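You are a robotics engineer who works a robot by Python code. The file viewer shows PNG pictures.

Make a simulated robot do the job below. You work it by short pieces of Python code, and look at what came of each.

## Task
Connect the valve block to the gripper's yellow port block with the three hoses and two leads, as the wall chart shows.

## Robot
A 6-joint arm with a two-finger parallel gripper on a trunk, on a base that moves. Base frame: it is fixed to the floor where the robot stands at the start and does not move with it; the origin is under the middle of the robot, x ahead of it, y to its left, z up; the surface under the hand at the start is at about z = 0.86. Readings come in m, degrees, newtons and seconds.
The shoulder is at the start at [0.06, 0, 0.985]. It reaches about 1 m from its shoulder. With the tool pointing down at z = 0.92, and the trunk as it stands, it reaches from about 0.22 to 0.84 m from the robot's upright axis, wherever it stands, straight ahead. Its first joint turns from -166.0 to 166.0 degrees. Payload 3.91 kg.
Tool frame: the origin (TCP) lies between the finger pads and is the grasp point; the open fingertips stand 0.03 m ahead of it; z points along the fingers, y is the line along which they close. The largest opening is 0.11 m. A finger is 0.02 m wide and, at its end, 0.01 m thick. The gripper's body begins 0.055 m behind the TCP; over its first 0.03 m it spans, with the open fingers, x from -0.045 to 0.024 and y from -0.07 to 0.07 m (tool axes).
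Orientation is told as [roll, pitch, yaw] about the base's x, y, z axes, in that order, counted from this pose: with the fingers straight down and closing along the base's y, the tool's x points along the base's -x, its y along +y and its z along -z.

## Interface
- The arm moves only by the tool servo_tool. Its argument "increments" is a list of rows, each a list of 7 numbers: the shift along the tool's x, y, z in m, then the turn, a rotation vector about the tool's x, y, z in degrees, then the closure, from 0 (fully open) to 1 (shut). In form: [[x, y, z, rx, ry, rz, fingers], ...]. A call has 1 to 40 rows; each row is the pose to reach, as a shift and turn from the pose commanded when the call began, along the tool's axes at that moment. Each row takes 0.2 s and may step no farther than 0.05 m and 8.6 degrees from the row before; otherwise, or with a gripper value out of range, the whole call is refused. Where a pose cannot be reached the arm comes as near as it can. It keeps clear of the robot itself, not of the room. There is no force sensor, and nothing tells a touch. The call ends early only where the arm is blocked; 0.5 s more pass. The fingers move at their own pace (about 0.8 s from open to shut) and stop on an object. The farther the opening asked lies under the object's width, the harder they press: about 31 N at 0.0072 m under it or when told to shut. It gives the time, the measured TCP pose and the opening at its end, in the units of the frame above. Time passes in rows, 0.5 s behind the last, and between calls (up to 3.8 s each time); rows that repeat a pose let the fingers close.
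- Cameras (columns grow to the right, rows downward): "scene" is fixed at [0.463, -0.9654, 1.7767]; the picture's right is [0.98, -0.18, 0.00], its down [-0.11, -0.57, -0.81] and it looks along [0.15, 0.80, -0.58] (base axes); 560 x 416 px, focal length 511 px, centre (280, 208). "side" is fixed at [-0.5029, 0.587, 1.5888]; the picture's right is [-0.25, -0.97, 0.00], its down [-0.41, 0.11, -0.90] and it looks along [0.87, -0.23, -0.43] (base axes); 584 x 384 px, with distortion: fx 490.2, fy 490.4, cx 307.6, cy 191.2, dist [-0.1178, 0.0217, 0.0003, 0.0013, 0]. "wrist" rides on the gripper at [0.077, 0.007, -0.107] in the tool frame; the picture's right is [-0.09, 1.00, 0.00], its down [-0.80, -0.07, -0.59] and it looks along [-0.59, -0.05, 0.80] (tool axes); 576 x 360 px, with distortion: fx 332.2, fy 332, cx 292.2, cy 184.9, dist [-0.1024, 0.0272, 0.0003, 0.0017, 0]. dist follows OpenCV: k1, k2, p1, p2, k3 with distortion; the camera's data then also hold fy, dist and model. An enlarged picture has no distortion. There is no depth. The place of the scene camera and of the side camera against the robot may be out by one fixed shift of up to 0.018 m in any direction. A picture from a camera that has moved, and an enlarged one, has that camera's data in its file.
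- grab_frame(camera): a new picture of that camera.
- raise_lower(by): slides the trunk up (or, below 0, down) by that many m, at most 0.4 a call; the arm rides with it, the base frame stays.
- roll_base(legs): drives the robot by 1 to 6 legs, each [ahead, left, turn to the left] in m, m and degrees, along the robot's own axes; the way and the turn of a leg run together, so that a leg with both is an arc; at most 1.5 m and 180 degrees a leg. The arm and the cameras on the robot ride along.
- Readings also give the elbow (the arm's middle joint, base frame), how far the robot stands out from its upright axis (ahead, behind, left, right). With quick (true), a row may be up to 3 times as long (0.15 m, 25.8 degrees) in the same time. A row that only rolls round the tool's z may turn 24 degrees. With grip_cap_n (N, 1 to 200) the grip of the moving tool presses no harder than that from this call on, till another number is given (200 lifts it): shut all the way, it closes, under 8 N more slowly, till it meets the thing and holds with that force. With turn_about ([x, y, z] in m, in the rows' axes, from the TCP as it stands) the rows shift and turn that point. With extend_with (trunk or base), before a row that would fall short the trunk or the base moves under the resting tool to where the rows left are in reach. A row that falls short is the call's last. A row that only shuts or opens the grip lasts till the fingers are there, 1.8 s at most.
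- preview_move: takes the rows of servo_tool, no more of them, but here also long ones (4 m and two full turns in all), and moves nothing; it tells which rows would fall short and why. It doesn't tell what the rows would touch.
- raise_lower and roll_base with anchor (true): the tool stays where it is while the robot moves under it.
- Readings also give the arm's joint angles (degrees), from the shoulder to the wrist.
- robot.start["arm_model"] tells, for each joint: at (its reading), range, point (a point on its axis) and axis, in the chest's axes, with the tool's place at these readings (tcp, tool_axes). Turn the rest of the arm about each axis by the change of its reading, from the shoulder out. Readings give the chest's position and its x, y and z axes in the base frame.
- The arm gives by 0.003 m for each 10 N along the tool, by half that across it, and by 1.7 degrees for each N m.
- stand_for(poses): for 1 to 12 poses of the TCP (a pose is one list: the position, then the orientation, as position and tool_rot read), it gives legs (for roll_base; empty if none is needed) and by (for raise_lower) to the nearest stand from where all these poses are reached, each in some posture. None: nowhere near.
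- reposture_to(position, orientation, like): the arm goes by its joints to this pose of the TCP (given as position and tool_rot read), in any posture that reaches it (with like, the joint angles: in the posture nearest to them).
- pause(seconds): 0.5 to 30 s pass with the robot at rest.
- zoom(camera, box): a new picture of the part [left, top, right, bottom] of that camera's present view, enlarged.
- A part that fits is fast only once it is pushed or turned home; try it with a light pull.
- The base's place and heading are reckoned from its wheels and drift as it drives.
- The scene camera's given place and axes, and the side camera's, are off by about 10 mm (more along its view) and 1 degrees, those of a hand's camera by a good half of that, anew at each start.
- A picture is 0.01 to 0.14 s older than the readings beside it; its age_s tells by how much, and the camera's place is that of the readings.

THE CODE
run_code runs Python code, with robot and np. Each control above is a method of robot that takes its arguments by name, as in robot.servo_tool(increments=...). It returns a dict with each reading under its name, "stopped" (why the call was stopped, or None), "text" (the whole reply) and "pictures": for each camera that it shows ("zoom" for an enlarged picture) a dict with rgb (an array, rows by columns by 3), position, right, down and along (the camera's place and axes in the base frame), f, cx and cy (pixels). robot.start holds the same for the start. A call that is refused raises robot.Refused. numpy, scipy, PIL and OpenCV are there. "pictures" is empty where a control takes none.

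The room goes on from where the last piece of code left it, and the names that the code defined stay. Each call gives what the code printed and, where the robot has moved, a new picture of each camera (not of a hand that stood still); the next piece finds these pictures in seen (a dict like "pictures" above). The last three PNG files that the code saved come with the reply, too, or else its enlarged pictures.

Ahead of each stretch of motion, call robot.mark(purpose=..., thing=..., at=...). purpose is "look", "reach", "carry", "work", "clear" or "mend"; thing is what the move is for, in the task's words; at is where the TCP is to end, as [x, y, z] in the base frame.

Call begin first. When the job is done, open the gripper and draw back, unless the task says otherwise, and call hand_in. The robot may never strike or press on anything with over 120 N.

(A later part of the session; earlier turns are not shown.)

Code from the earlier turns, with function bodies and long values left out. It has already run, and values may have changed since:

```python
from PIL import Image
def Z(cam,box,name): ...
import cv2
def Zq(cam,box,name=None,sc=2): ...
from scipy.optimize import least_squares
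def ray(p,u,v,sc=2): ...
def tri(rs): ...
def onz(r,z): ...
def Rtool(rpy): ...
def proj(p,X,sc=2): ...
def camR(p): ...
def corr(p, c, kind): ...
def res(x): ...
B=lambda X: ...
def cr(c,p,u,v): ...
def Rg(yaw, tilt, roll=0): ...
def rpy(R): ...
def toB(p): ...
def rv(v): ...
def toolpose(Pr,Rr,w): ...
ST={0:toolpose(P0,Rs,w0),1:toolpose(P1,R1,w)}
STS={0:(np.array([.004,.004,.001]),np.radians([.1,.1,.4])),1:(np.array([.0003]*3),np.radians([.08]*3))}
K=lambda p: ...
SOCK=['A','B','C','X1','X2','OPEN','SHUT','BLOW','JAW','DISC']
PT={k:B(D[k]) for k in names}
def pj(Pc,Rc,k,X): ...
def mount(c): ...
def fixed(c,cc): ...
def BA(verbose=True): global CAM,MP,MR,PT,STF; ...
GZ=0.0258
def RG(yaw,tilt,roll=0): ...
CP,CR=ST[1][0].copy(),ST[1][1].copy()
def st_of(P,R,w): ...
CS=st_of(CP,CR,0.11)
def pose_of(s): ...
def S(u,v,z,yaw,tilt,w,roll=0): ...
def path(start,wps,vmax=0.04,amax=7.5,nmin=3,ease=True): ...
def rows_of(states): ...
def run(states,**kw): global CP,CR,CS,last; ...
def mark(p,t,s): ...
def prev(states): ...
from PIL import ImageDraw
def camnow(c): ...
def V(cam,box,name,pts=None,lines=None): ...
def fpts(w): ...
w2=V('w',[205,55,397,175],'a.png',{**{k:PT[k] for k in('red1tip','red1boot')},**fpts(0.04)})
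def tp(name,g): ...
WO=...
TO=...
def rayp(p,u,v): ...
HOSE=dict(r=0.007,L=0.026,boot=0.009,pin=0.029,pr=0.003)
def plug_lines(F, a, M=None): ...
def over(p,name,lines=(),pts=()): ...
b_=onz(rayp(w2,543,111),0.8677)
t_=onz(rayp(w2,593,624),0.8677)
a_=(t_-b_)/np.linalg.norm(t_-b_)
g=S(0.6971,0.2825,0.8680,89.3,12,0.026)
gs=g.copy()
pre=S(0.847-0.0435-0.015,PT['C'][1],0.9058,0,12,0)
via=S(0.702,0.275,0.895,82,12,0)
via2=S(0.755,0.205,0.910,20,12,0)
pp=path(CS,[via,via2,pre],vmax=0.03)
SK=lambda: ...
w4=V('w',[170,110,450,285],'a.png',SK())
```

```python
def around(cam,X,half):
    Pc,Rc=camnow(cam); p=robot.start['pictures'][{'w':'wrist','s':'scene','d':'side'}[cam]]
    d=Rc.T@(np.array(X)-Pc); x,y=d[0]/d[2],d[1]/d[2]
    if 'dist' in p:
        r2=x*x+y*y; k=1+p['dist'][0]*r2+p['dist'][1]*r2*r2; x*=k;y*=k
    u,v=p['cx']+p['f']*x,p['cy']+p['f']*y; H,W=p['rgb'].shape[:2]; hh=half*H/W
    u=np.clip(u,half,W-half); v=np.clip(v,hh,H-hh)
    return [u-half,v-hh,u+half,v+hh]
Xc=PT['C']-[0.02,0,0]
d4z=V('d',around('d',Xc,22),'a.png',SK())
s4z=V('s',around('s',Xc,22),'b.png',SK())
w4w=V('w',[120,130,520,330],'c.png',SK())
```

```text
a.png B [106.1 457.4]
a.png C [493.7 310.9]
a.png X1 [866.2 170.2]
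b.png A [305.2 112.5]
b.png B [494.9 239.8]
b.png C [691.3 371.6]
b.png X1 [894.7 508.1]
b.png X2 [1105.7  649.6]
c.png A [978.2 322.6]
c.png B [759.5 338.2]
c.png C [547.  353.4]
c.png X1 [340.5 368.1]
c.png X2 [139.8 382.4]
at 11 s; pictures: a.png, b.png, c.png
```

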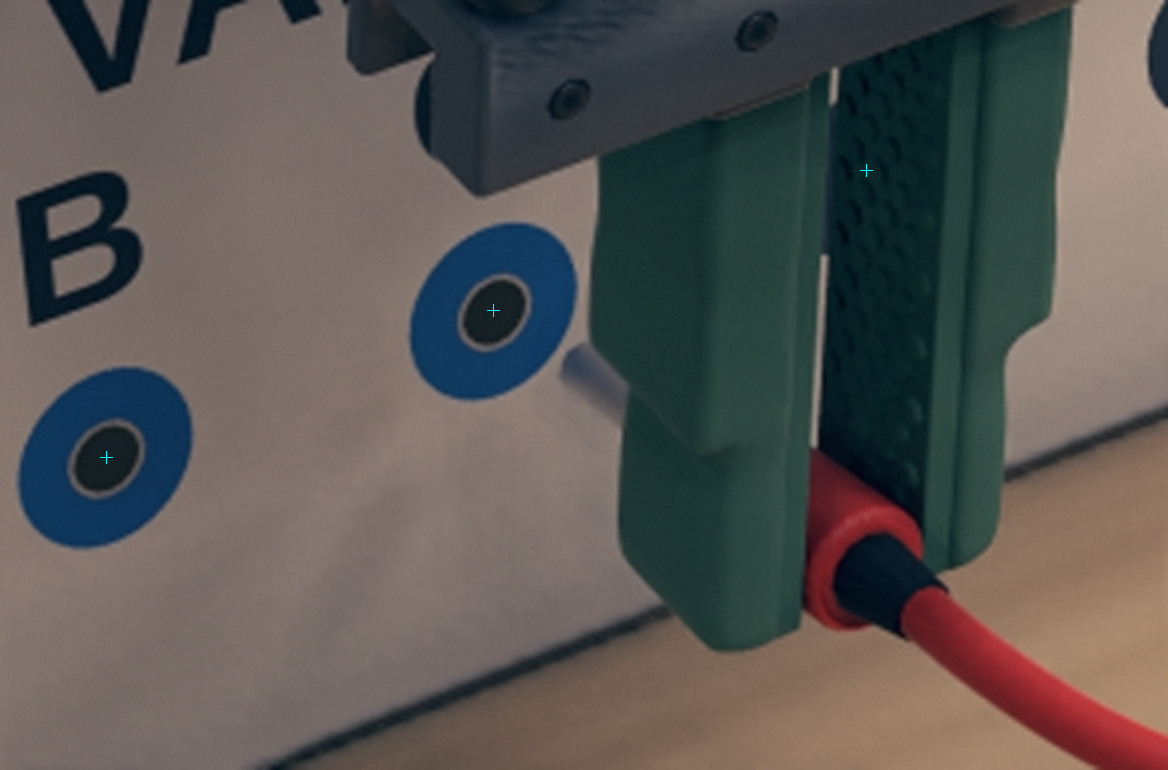

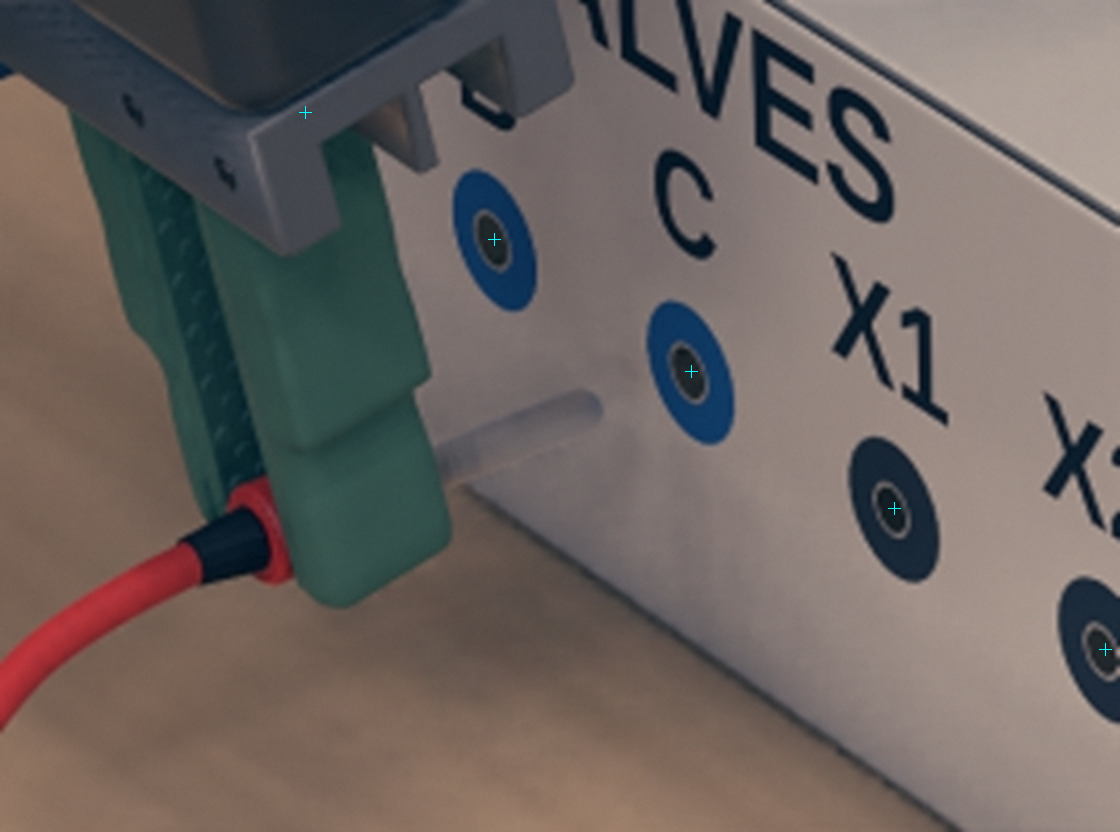

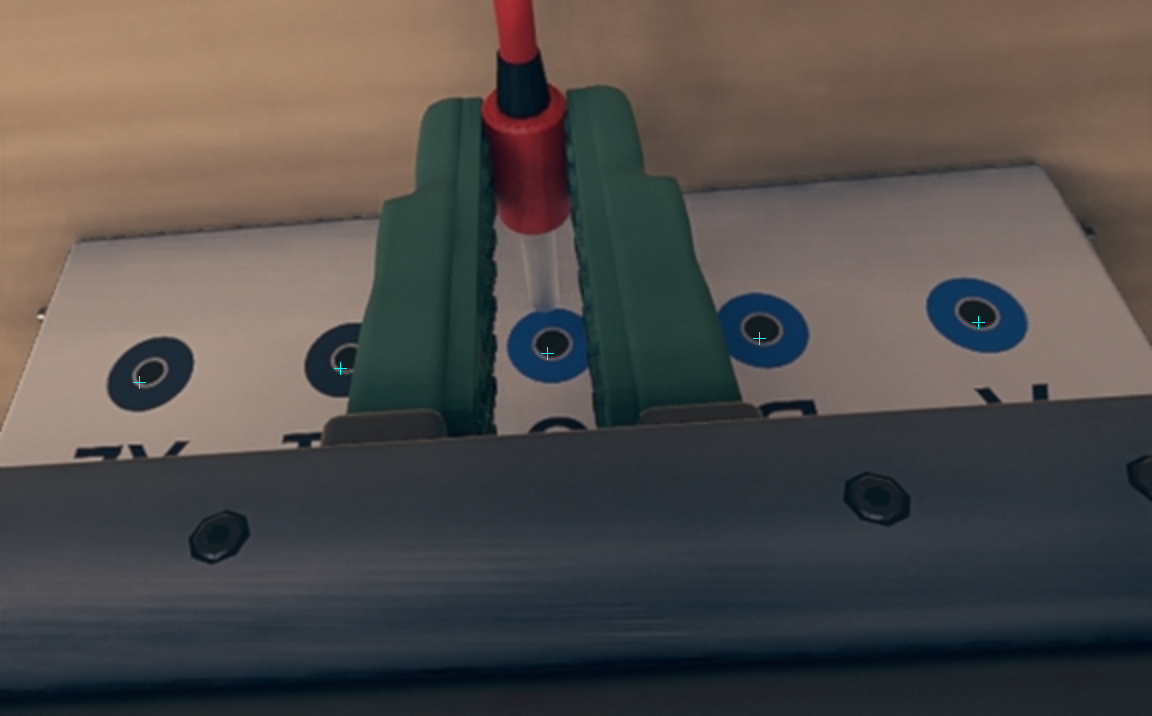

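```python
WO+=[('A','w',4,w4w['K'],976,313,1),('B','w',4,w4['K'],893,455,1.2),('C','w',4,w4['K'],587,477,1.2),('X2','w',4,w4w['K'],149,373,1),('v_bl','w',4,w4w['K'],1038,164,4),('v_br','w',4,w4w['K'],76,240,4),
 ('C','d',4,d4z['K'],494,312,1.5),('B','d',4,d4z['K'],107,458,1.5),('C','s',4,s4z['K'],689,372,1.5),('B','s',4,s4z['K'],493,240,1.5),('X1','s',4,s4z['K'],892,508,1.5),
 ('tip4','d',4,d4z['K'],586,370,3),('tip4','s',4,s4z['K'],585,408,2),('tip4','w',4,w4['K'],576,410,2),('boot4','d',4,d4z['K'],925,613,3),('boot4','s',4,s4z['K'],192,561,2),('boot4','w',4,w4['K'],539,46,2)]
PT['tip4']=PT['C']-[0.018,0,0]; PT['boot4']=PT['C']-[0.08,0,0]
TO+=[(('s',2),'d',4,d4z['K'],570,99,2),(('s',1),'d',4,d4z['K'],757,31,2),(('s',-2),'s',4,s4z['K'],225,173,2),(('s',-1),'s',4,s4z['K'],133,109,2),(('f',1,1,0.0132),'d',4,d4z['K'],801,627,3)]
s=BA()
for k in SOCK+['tip4','boot4','v_bl']: print(k,PT[k])
print('C - tip',(PT['C']-PT['tip4'])*1000,'axis',(PT['tip4']-PT['boot4']))
Pt,Rt=STF[4]; print('tool frame tip',Rt.T@(PT['tip4']-Pt),'boot',Rt.T@(PT['boot4']-Pt))
```

```text
rms 0.4622566999355518 
cam [[-0.0108  0.0028  0.0291]
 [ 0.0001  0.0113  0.0017]
 [-0.0052 -0.0045 -0.0012]] [[-0.1155 -0.9747  0.4646]
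 [ 0.0634 -0.5247 -0.0832]
 [-0.0698 -0.4491  0.3959]] 
mount [ 0.0818  0.0022 -0.1053] g [ 0.0094  0.0299  0.0231  0.0456  0.025  -0.0632]
st 0 [-0.0424 -0.1306 -1.0054] [-0.0611  0.0166  0.1666]
st 1 [ 0.6048  1.5715 -1.0152] [-0.0512  0.0437  0.006 ]
st 2 [ 0.007  -0.5132  0.7056] [ 0.0117  0.0346 -0.0112]
st 4 [-0.5683 -0.4658  2.1202] [-0.0008  0.0572  0.0161]
  big ('blk1boot', 'd', 0) [-2.776  -0.3794]
A [0.8475 0.2792 0.906 ]
B [0.8476 0.2336 0.9061]
C [0.8478 0.188  0.9061]
X1 [0.848  0.1424 0.9061]
X2 [0.8482 0.0967 0.9062]
OPEN [ 0.8491 -0.0982  0.906 ]
SHUT [ 0.8492 -0.1439  0.9061]
BLOW [ 0.8493 -0.1896  0.9061]
JAW [ 0.8494 -0.2353  0.9062]
DISC [ 0.8496 -0.281   0.9062]
tip4 [0.8303 0.1874 0.9067]
boot4 [0.7671 0.1868 0.9064]
v_bl [0.8488 0.3108 0.8629]
C - tip [17.4755  0.5918 -0.628 ] axis [0.0632 0.0007 0.0003]
tool frame tip [-0.0413  0.0005  0.0357] boot [ 0.0207 -0.0001  0.023 ]
at 11 s; pictures: none, as the robot has not moved
```

```python
a1=S(0.800,0.1880,0.9052,0,12,0); a2=S(0.813,0.1880,0.9052,0,12,0)
mark('work','red hose',S(0.8355,0.188,0.9052,0,12,0))
r=run(path(CS,[a1,a2],vmax=0.008))
w5=V('w',[225,105,385,265],'a.png',SK())
s5=V('s',around('s',Xc,22),'b.png',SK())
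```

```text
n 6 stopped None t 13.0 cmd [ 0.813   0.188   0.9052  0.     12.      0.      0.    ] 
  meas-cmd mm [-1.3482  0.1318  1.3638] deg [-0.0976  0.2001 -0.188 ] width 0.0125 J [-39.2, 47.4, 0.0, 66.0, -8.9, 57.6, 43.5] [-0.4, 0.14]
a.png B [974.4 421.6]
a.png C [595.6 450.4]
a.png X1 [228.2 478.5]
b.png A [304.5 112.6]
b.png B [493.8 239.8]
b.png C [689.9 371.4]
b.png X1 [893.3 507.8]
b.png X2 [1104.3  649.1]
at 13 s; pictures: scene, wrist, side, a.png, b.png
```

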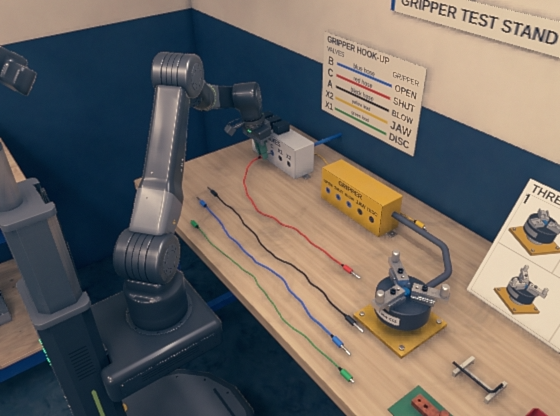

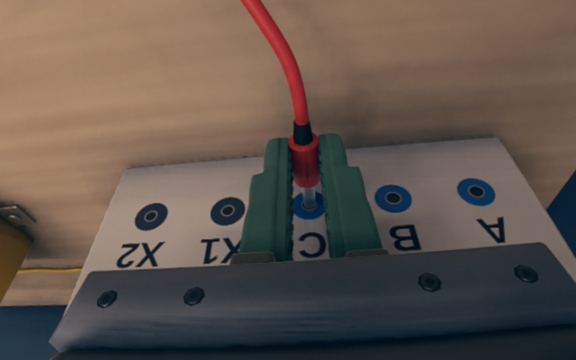

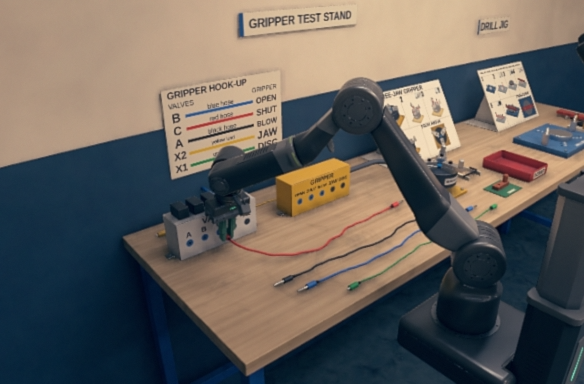

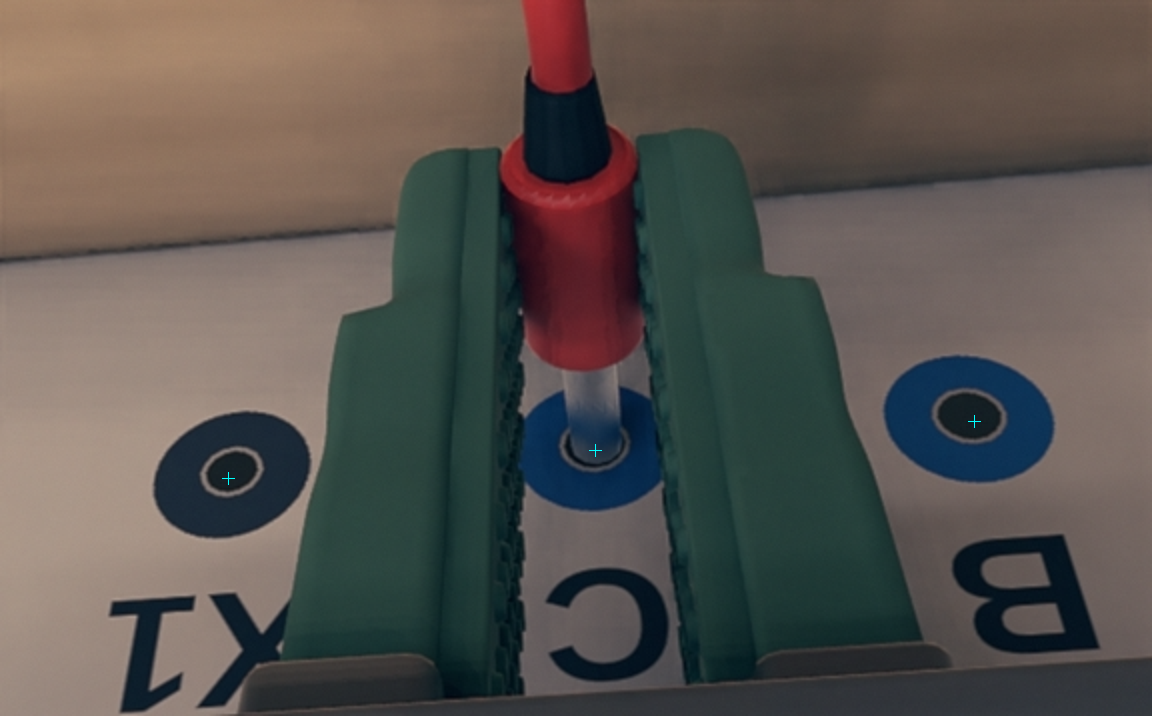

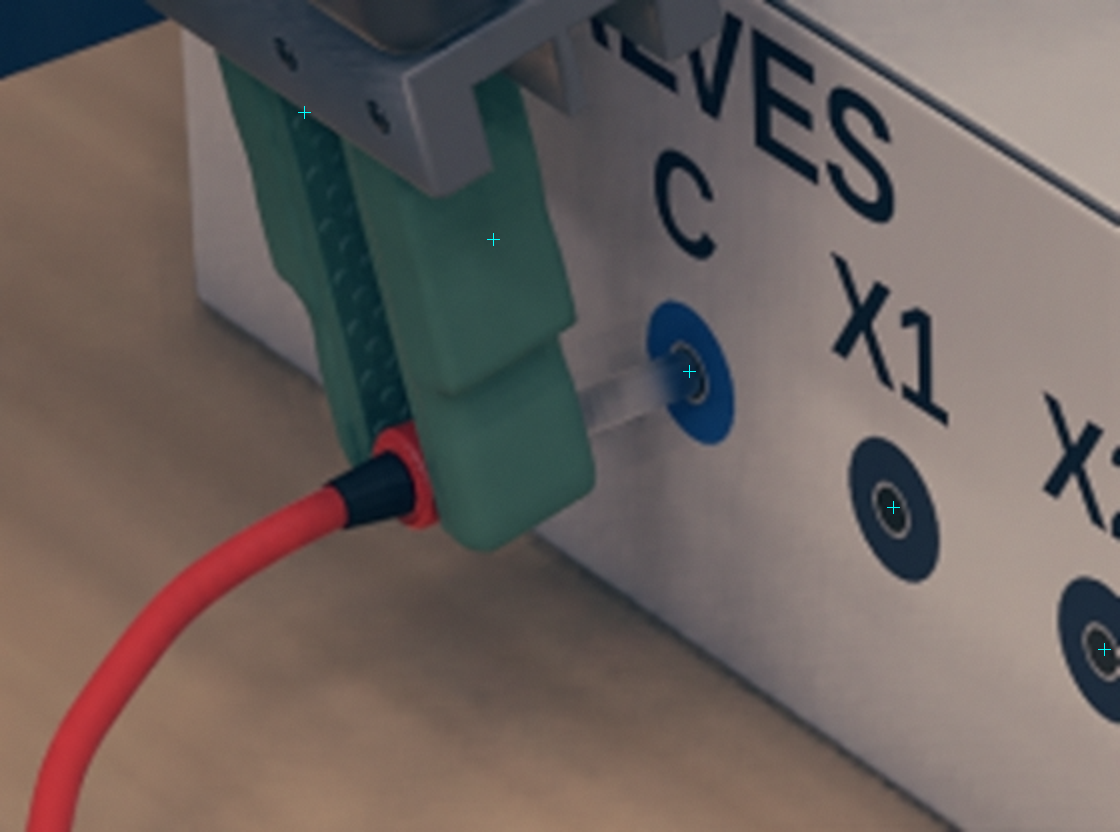

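```python
a3=S(0.836,0.1881,0.9052,0,12,0)
r=run(path(CS,[a3],vmax=0.008))
w6=V('w',[225,105,385,265],'a.png',SK())
s6=V('s',around('s',Xc,22),'b.png',SK())
```

```text
n 5 stopped None t 14.3 cmd [ 0.836   0.1881  0.9052  0.     12.      0.      0.    ] 
  meas-cmd mm [-4.4899 -0.1088  0.6638] deg [-0.1939  0.6006 -0.4079] width 0.0125 J [-37.9, 49.8, 0.0, 61.5, -8.3, 60.1, 41.8] [-0.4, 0.14]
a.png B [1002.3  288.7]
a.png C [582.9 322.9]
a.png X1 [177.6 356.1]
b.png A [304.5 112.6]
b.png B [493.8 239.8]
b.png C [689.9 371.4]
b.png X1 [893.3 507.8]
b.png X2 [1104.3  649.1]
at 14 s; pictures: scene, wrist, side, a.png, b.png
```

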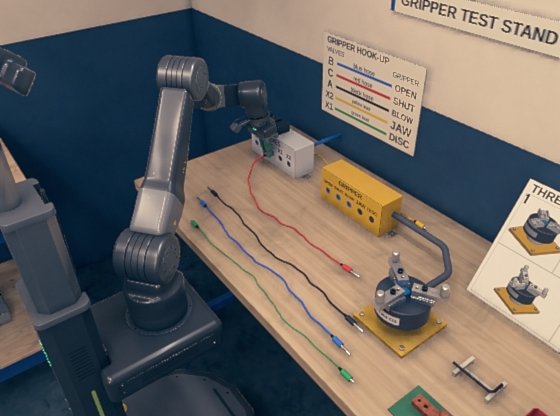

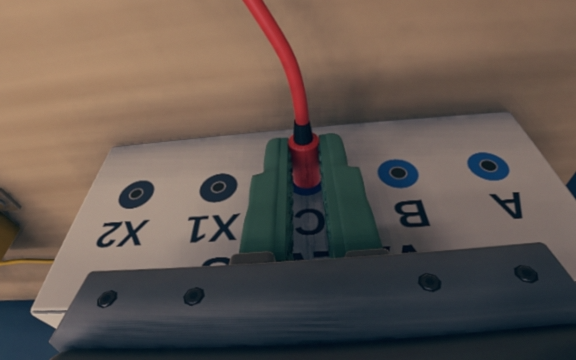

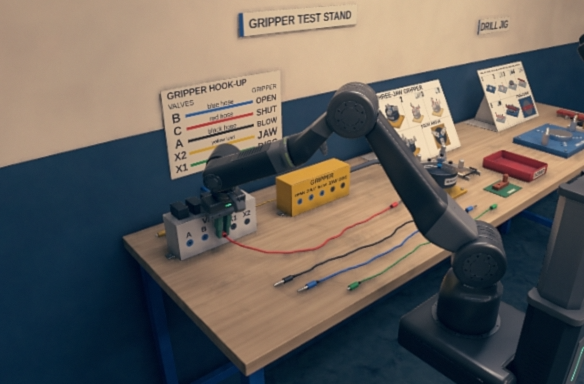

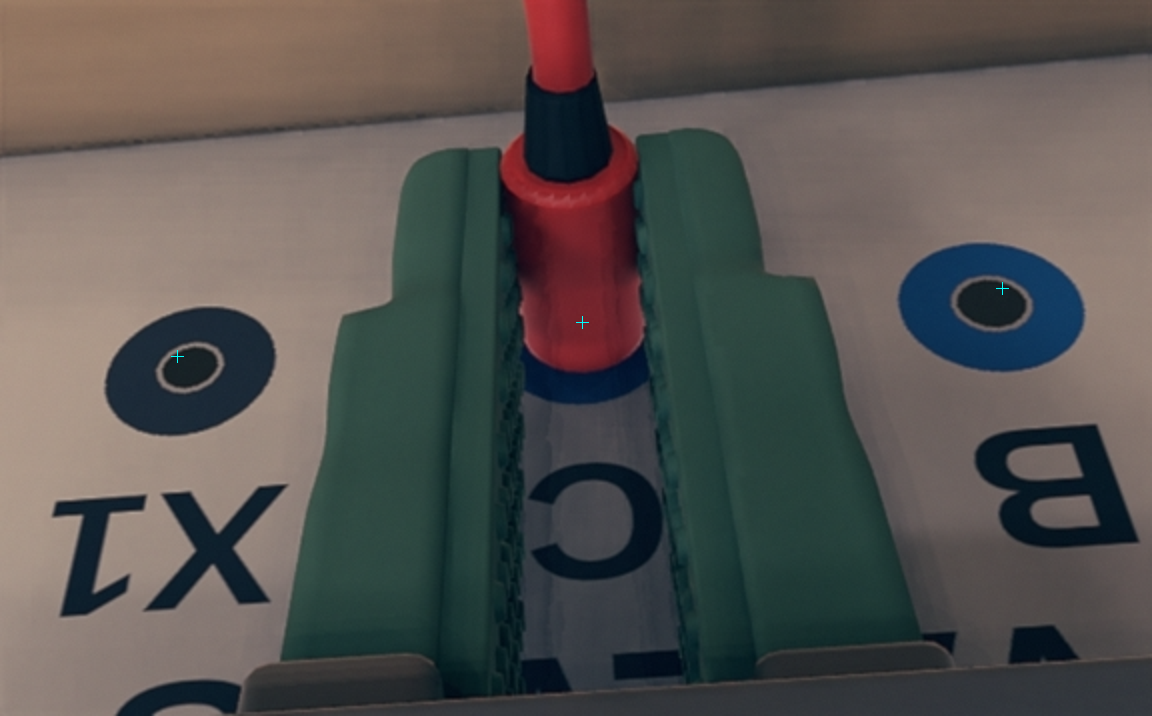

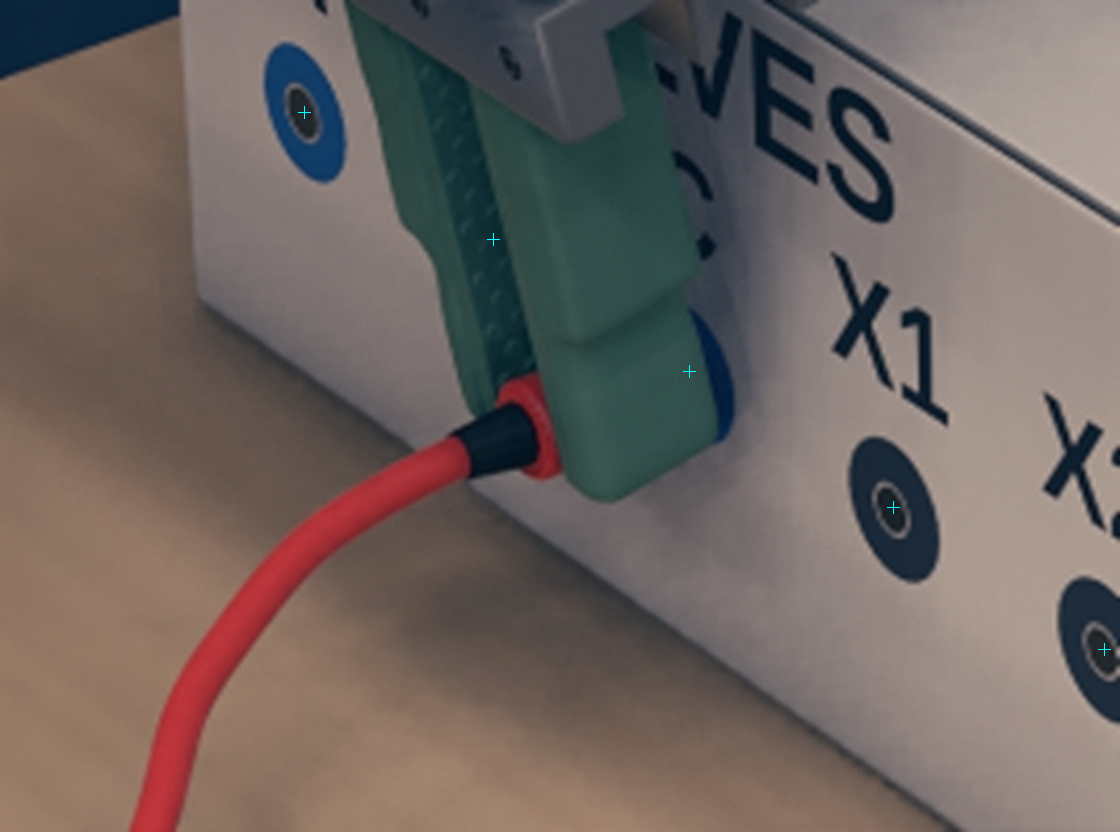

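```python
def find_socks(p,names=None,show=False):
    g=cv2.GaussianBlur(p['big'].astype(np.float32),(0,0),1.2); Pc,Rc=p['cam']; out={}
    for k in names or SOCK:
        X=PT[k]
        if (Rc.T@(X-Pc))[2]<0.03: continue
        c=pj(Pc,Rc,p['K'],X); a=pj(Pc,Rc,p['K'],X+[0,0.001,0])-c; b=pj(Pc,Rc,p['K'],X+[0,0,0.001])-c
        # rectify to the face plane, 10 px per mm, +-16 mm
        n=160; src=np.float32([pj(Pc,Rc,p['K'],X+[0,i*0.016,j*0.016]) for i,j in[(-1,-1),(1,-1),(1,1),(-1,1)]])
        H,W=g.shape[:2]
        if not(20<c[0]<W-20 and 20<c[1]<H-20): continue
        Hm=cv2.getPerspectiveTransform(np.float32([[0,0],[2*n,0],[2*n,2*n],[0,2*n]]),src)
        im=cv2.warpPerspective(g,Hm,(2*n,2*n),flags=cv2.INTER_LINEAR|cv2.WARP_INVERSE_MAP,borderMode=cv2.BORDER_REPLICATE)[...,0]
        best=None
        for r0 in ((39,40,41,42,43) if k in('A','B','C','OPEN','SHUT','BLOW') else (32,33,34,35,36,37)):
            yy,xx=np.mgrid[-60:61,-60:61]; rr=np.hypot(xx,yy); T=np.exp(-0.5*((rr-r0)/3.5)**2).astype(np.float32)
            m=cv2.matchTemplate(im,T,cv2.TM_CCOEFF_NORMED); _,mx,_,l=cv2.minMaxLoc(m)
            if best is None or mx>best[0]: best=(mx,l,r0,m)
        mx,l,r0,m=best
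        if mx<0.7 or not(0<l[0]<m.shape[1]-1 and 0<l[1]<m.shape[0]-1): 
            if show: print(k,'no',mx)
            continue
        sub=lambda a,b,c:0.5*(a-c)/(a-2*b+c)
        x=l[0]+60+sub(*m[l[1],l[0]-1:l[0]+2]); y=l[1]+60+sub(*m[l[1]-1:l[1]+2,l[0]])
        q=Hm@[x,y,1]; out[k]=q[:2]/q[2]
        if show: print(k,round(mx,2),r0,out[k])
    return out
def locate(ps,show=False,names=None):
    # true shift of the hand against its commanded pose, from the sockets seen by the wrist camera
    obs=[(p,k,uv) for p in ps for k,uv in find_socks(p,names,show).items()]
    def f(x):
        r=[(pj(p['cam'][0]+x[:3],rv(x[3:])@p['cam'][1],p['K'],PT[k])-uv)/0.7 for p,k,uv in obs]
        return np.r_[np.concatenate(r),x[:3]/0.01,x[3:]/np.radians(0.3)]
    s=least_squares(f,np.zeros(6),x_scale=[.001]*3+[.005]*3); x=s.x
    Pc=ps[0]['cam'][0]+x[:3]; Rc=rv(x[3:])@ps[0]['cam'][1]; Rt=Rc@MR.T; Pt=Pc-Rt@MP
    G=Pt+Rt@[0,0,GZ]
    print('used',[k for _,k,_ in obs],'G true',G,'rot',np.degrees(x[3:]),'res',np.abs(s.fun[:-6]).max().round(1))
    return Pt,Rt
for p in (w4,w4w,w5,w6): locate([p],True)
def wide(name=None):
    return V('w',[110,110,510,300],name or '/tmp/x.png')
w6w=wide(); Pt,Rt=locate([w6w,w6])
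```

```text
B 0.98 40 [893.3152 454.772 ]
C 0.98 40 [587.5223 476.5427]
X1 0.78 35 [289.5682 497.7451]
used ['B', 'C', 'X1'] G true [0.788  0.1868 0.9078] rot [-0.0417 -0.0045  0.0632] res 0.2
A 0.95 40 [976.7853 312.9681]
B 0.93 40 [761.3445 328.3975]
C 0.94 40 [551.7596 343.3058]
X1 0.76 35 [347.5106 357.8005]
X2 0.94 36 [149.6676 371.9532]
used ['A', 'B', 'C', 'X1', 'X2'] G true [0.7879 0.1868 0.9079] rot [-0.0675 -0.0048  0.0297] res 0.4
B 0.98 40 [968.7704 415.0947]
C no 0.46497440338134766
X1 0.99 35 [231.4265 470.8754]
used ['B', 'X1'] G true [0.8119 0.1881 0.9072] rot [-0.0415 -0.0026  0.0327] res 0.0
B 0.97 39 [991.1896 302.7356]
C no 0.32505878806114197
X1 0.99 34 [189.657  366.8151]
used ['B', 'X1'] G true [0.8316 0.1882 0.9074] rot [-0.0511  0.0034  0.0463] res 0.0
used ['A', 'B', 'X1', 'X2', 'B', 'X1'] G true [0.8316 0.1883 0.9074] rot [-0.2236  0.0024 -0.1481] res 0.4
at 14 s; pictures: x.png
```

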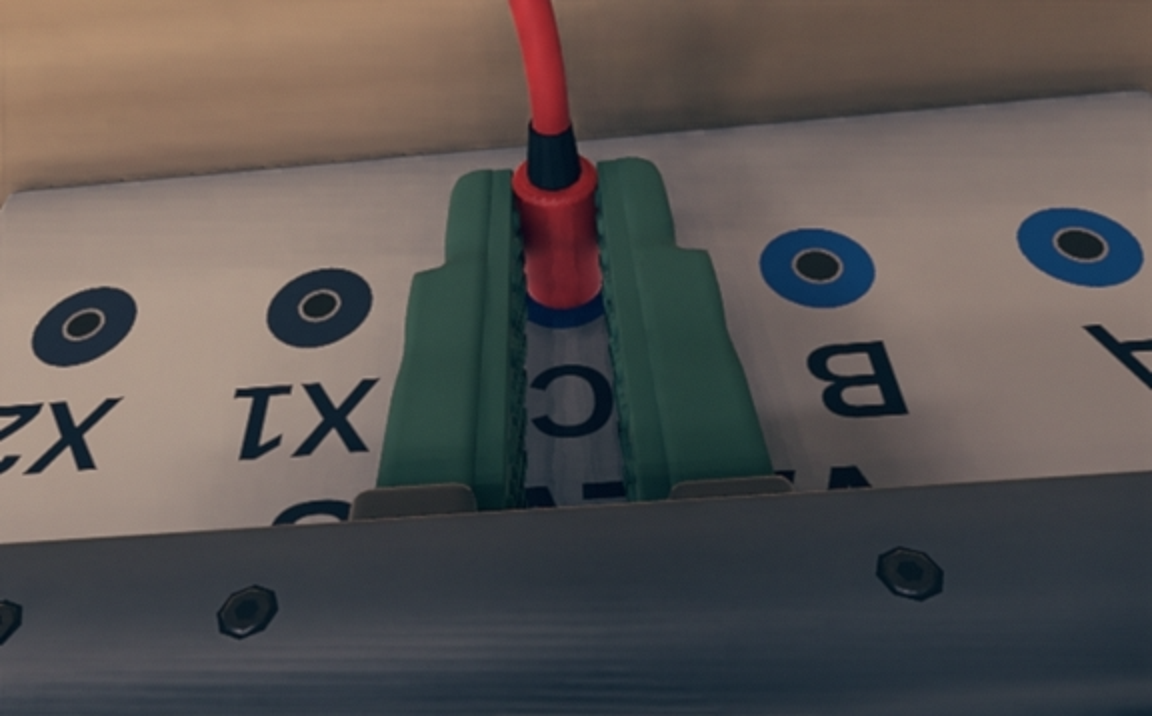

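```python
a4=S(0.838,0.1881,0.9052,0,12,0)
r=run([a4])
w7=V('w',[225,105,385,265],'a.png')
w7w=wide(); Pt,Rt=locate([w7w,w7])
```

```text
n 1 stopped None t 14.8 cmd [ 0.838   0.1881  0.9052  0.     12.      0.      0.    ] 
  meas-cmd mm [-4.2481 -0.7602  0.9638] deg [-0.1944  0.6005 -0.3079] width 0.0125 J [-37.8, 49.9, 0.0, 61.2, -8.2, 60.2, 41.6] [-0.4, 0.14]
used ['A', 'B', 'X1', 'X2', 'B', 'X1'] G true [0.8332 0.1883 0.9074] rot [-0.2169  0.0033 -0.1161] res 0.4
at 15 s; pictures: scene, wrist, side, a.png, x.png
```

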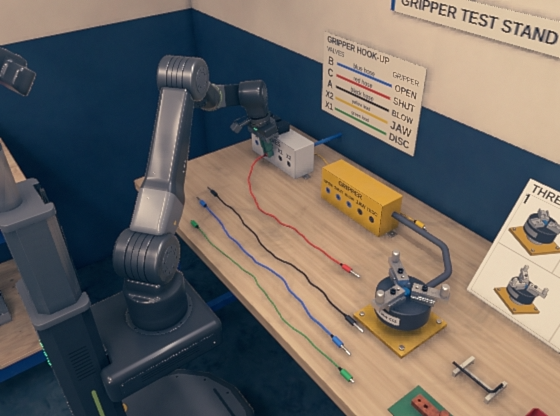

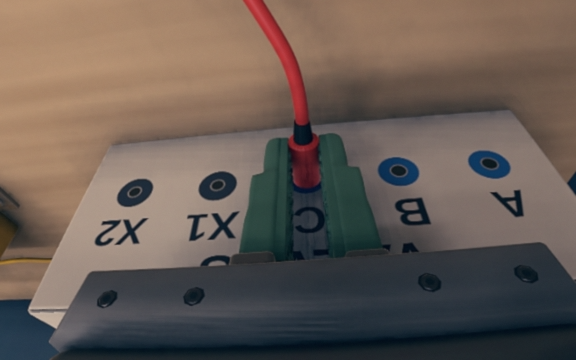

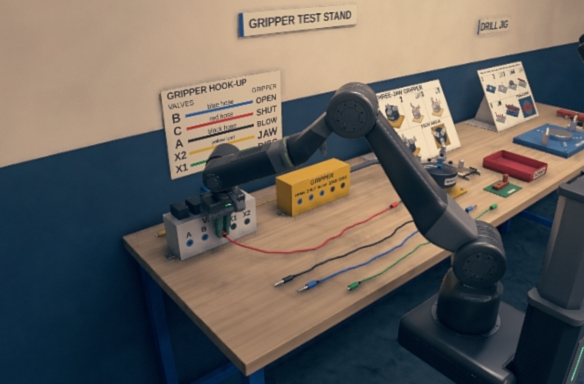

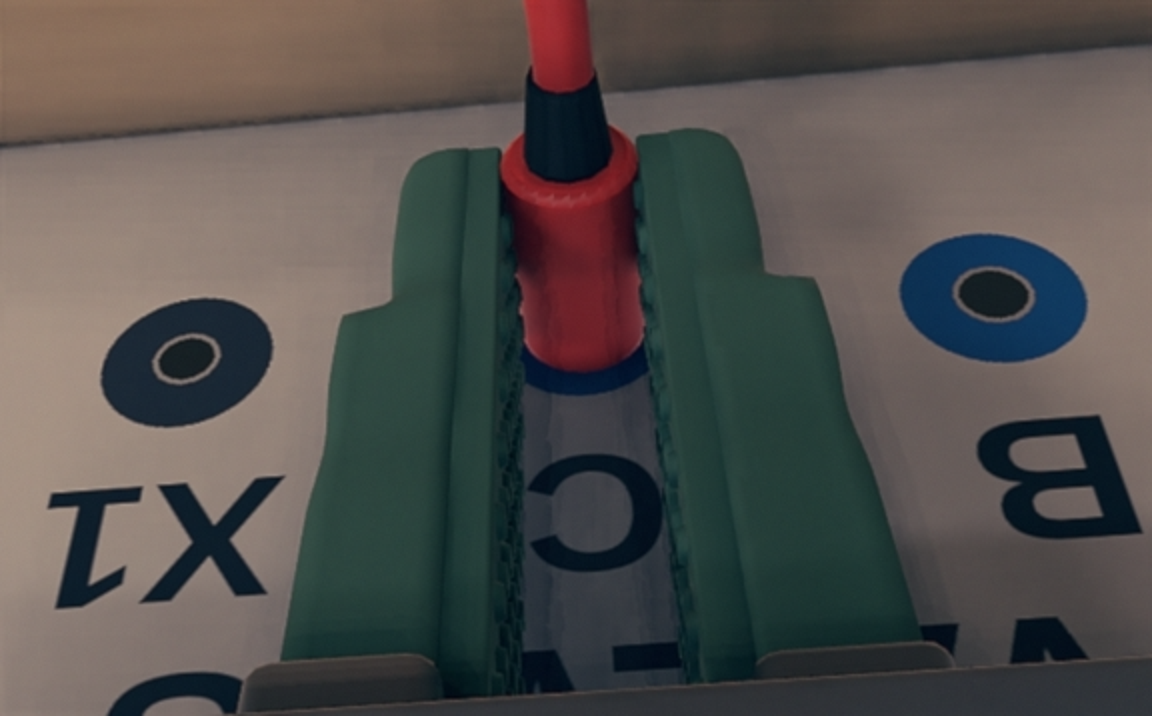

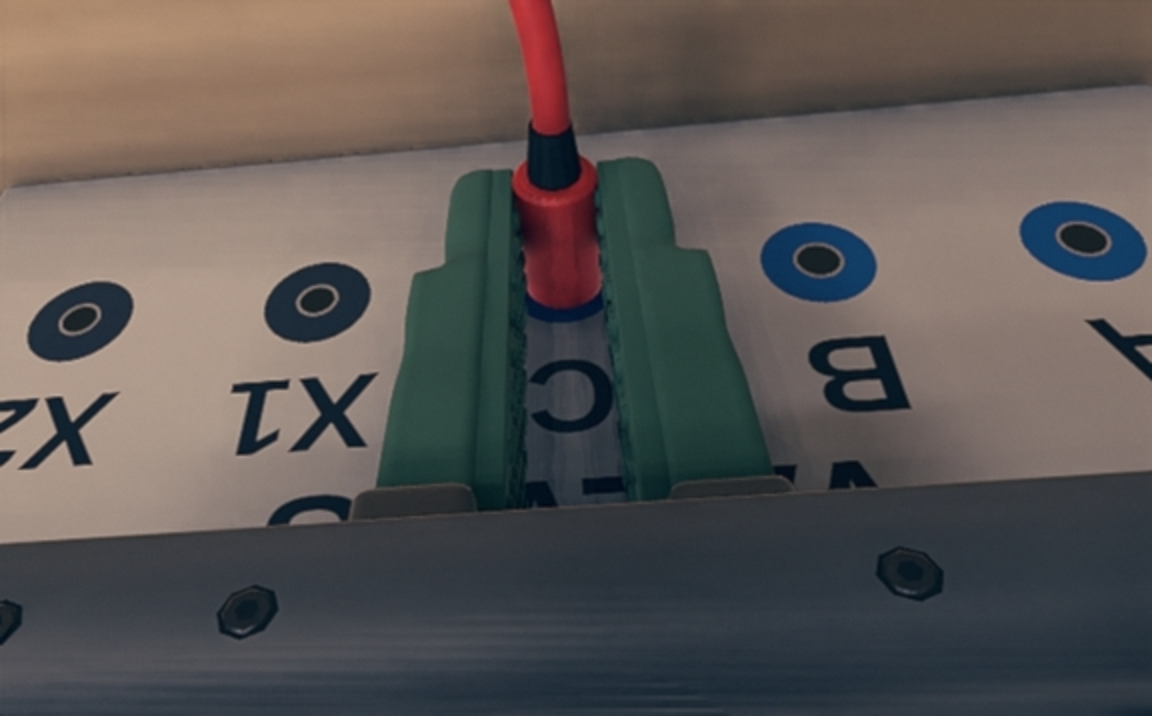

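```python
a4=S(0.840,0.1881,0.9052,0,12,0)
r=run([a4])
w8=V('w',[225,105,385,265],'a.png')
def wide():
    p=robot.zoom(camera='wrist',box=[110,110,510,300])['pictures']['zoom']
    im=Image.fromarray(p['rgb']); p['big']=np.array(im.resize((im.width*2,im.height*2),Image.BICUBIC)); p['K']=K(p); p['cam']=tuple(a.copy() for a in camnow('w')); return p
w8w=wide(); Pt,Rt=locate([w8w,w8])
```

```text
n 1 stopped None t 15.2 cmd [ 0.84    0.1881  0.9052  0.     12.      0.      0.    ] 
  meas-cmd mm [-6.2481 -0.7602  1.0638] deg [-0.1942  0.7005 -0.3078] width 0.0125 J [-37.8, 50.0, 0.0, 61.1, -8.1, 60.3, 41.4] [-0.4, 0.14]
used ['A', 'B', 'X1', 'X2', 'B', 'X1'] G true [0.8332 0.1882 0.9074] rot [-0.2226  0.0068 -0.0661] res 0.4
at 15 s; pictures: scene, wrist, side, a.png
```

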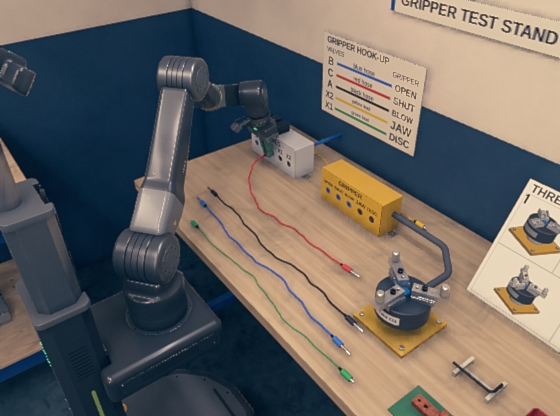

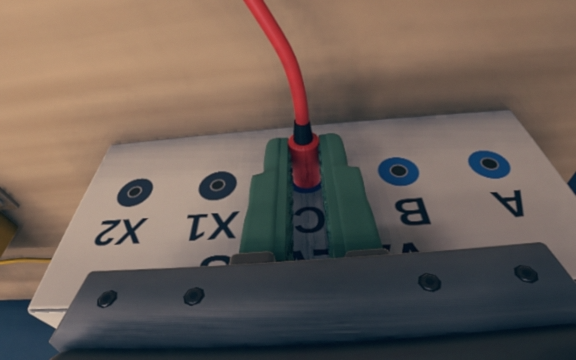

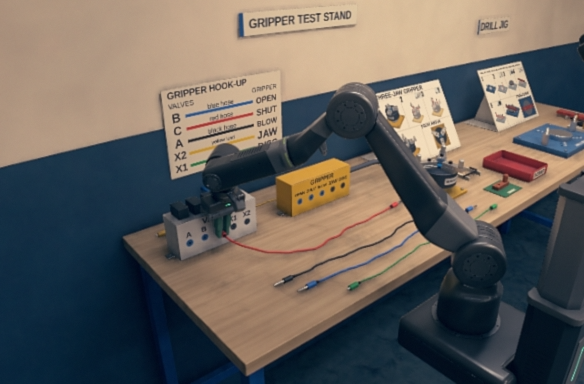

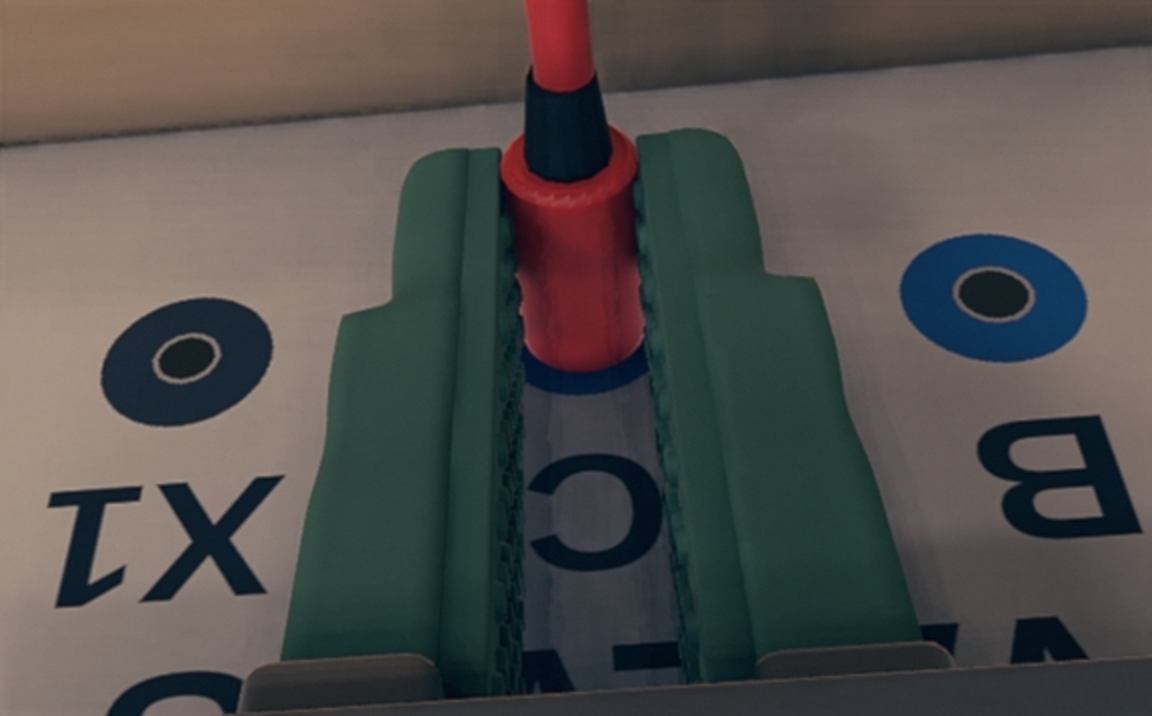

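```python
a5=S(0.8322,0.1881,0.9052,0,12,0)
r=run(path(CS,[a5],vmax=0.006,nmin=2,ease=False))
w9=V('w',[225,105,385,265],'a.png')
Pt,Rt=locate([wide(),w9])
s9=V('s',[300,230,400,305],'b.png',{k:PT[k] for k in('red2tip','red2boot')})
d9=V('d',[360,180,430,226],'c.png',{k:PT[k] for k in('red2tip','red2boot')})
```

```text
n 2 stopped None t 15.8 cmd [ 0.8322  0.1881  0.9052  0.     12.      0.      0.    ] 
  meas-cmd mm [ 1.1965 -1.0316  0.5638] deg [ 0.0976 -0.3001 -0.0463] width 0.0125 J [-38.0, 49.3, 0.0, 62.4, -8.6, 58.7, 41.9] [-0.4, 0.14]
used ['A', 'B', 'X1', 'X2', 'B', 'X1'] G true [0.8332 0.1881 0.9071] rot [ 0.0239 -0.0054  0.0503] res 0.4
b.png red2tip [641.1 522. ]
b.png red2boot [453.3 370.6]
c.png red2tip [699.8 360.7]
c.png red2boot [483.1 456.5]
at 16 s; pictures: scene, wrist, side, a.png, b.png, c.png
```

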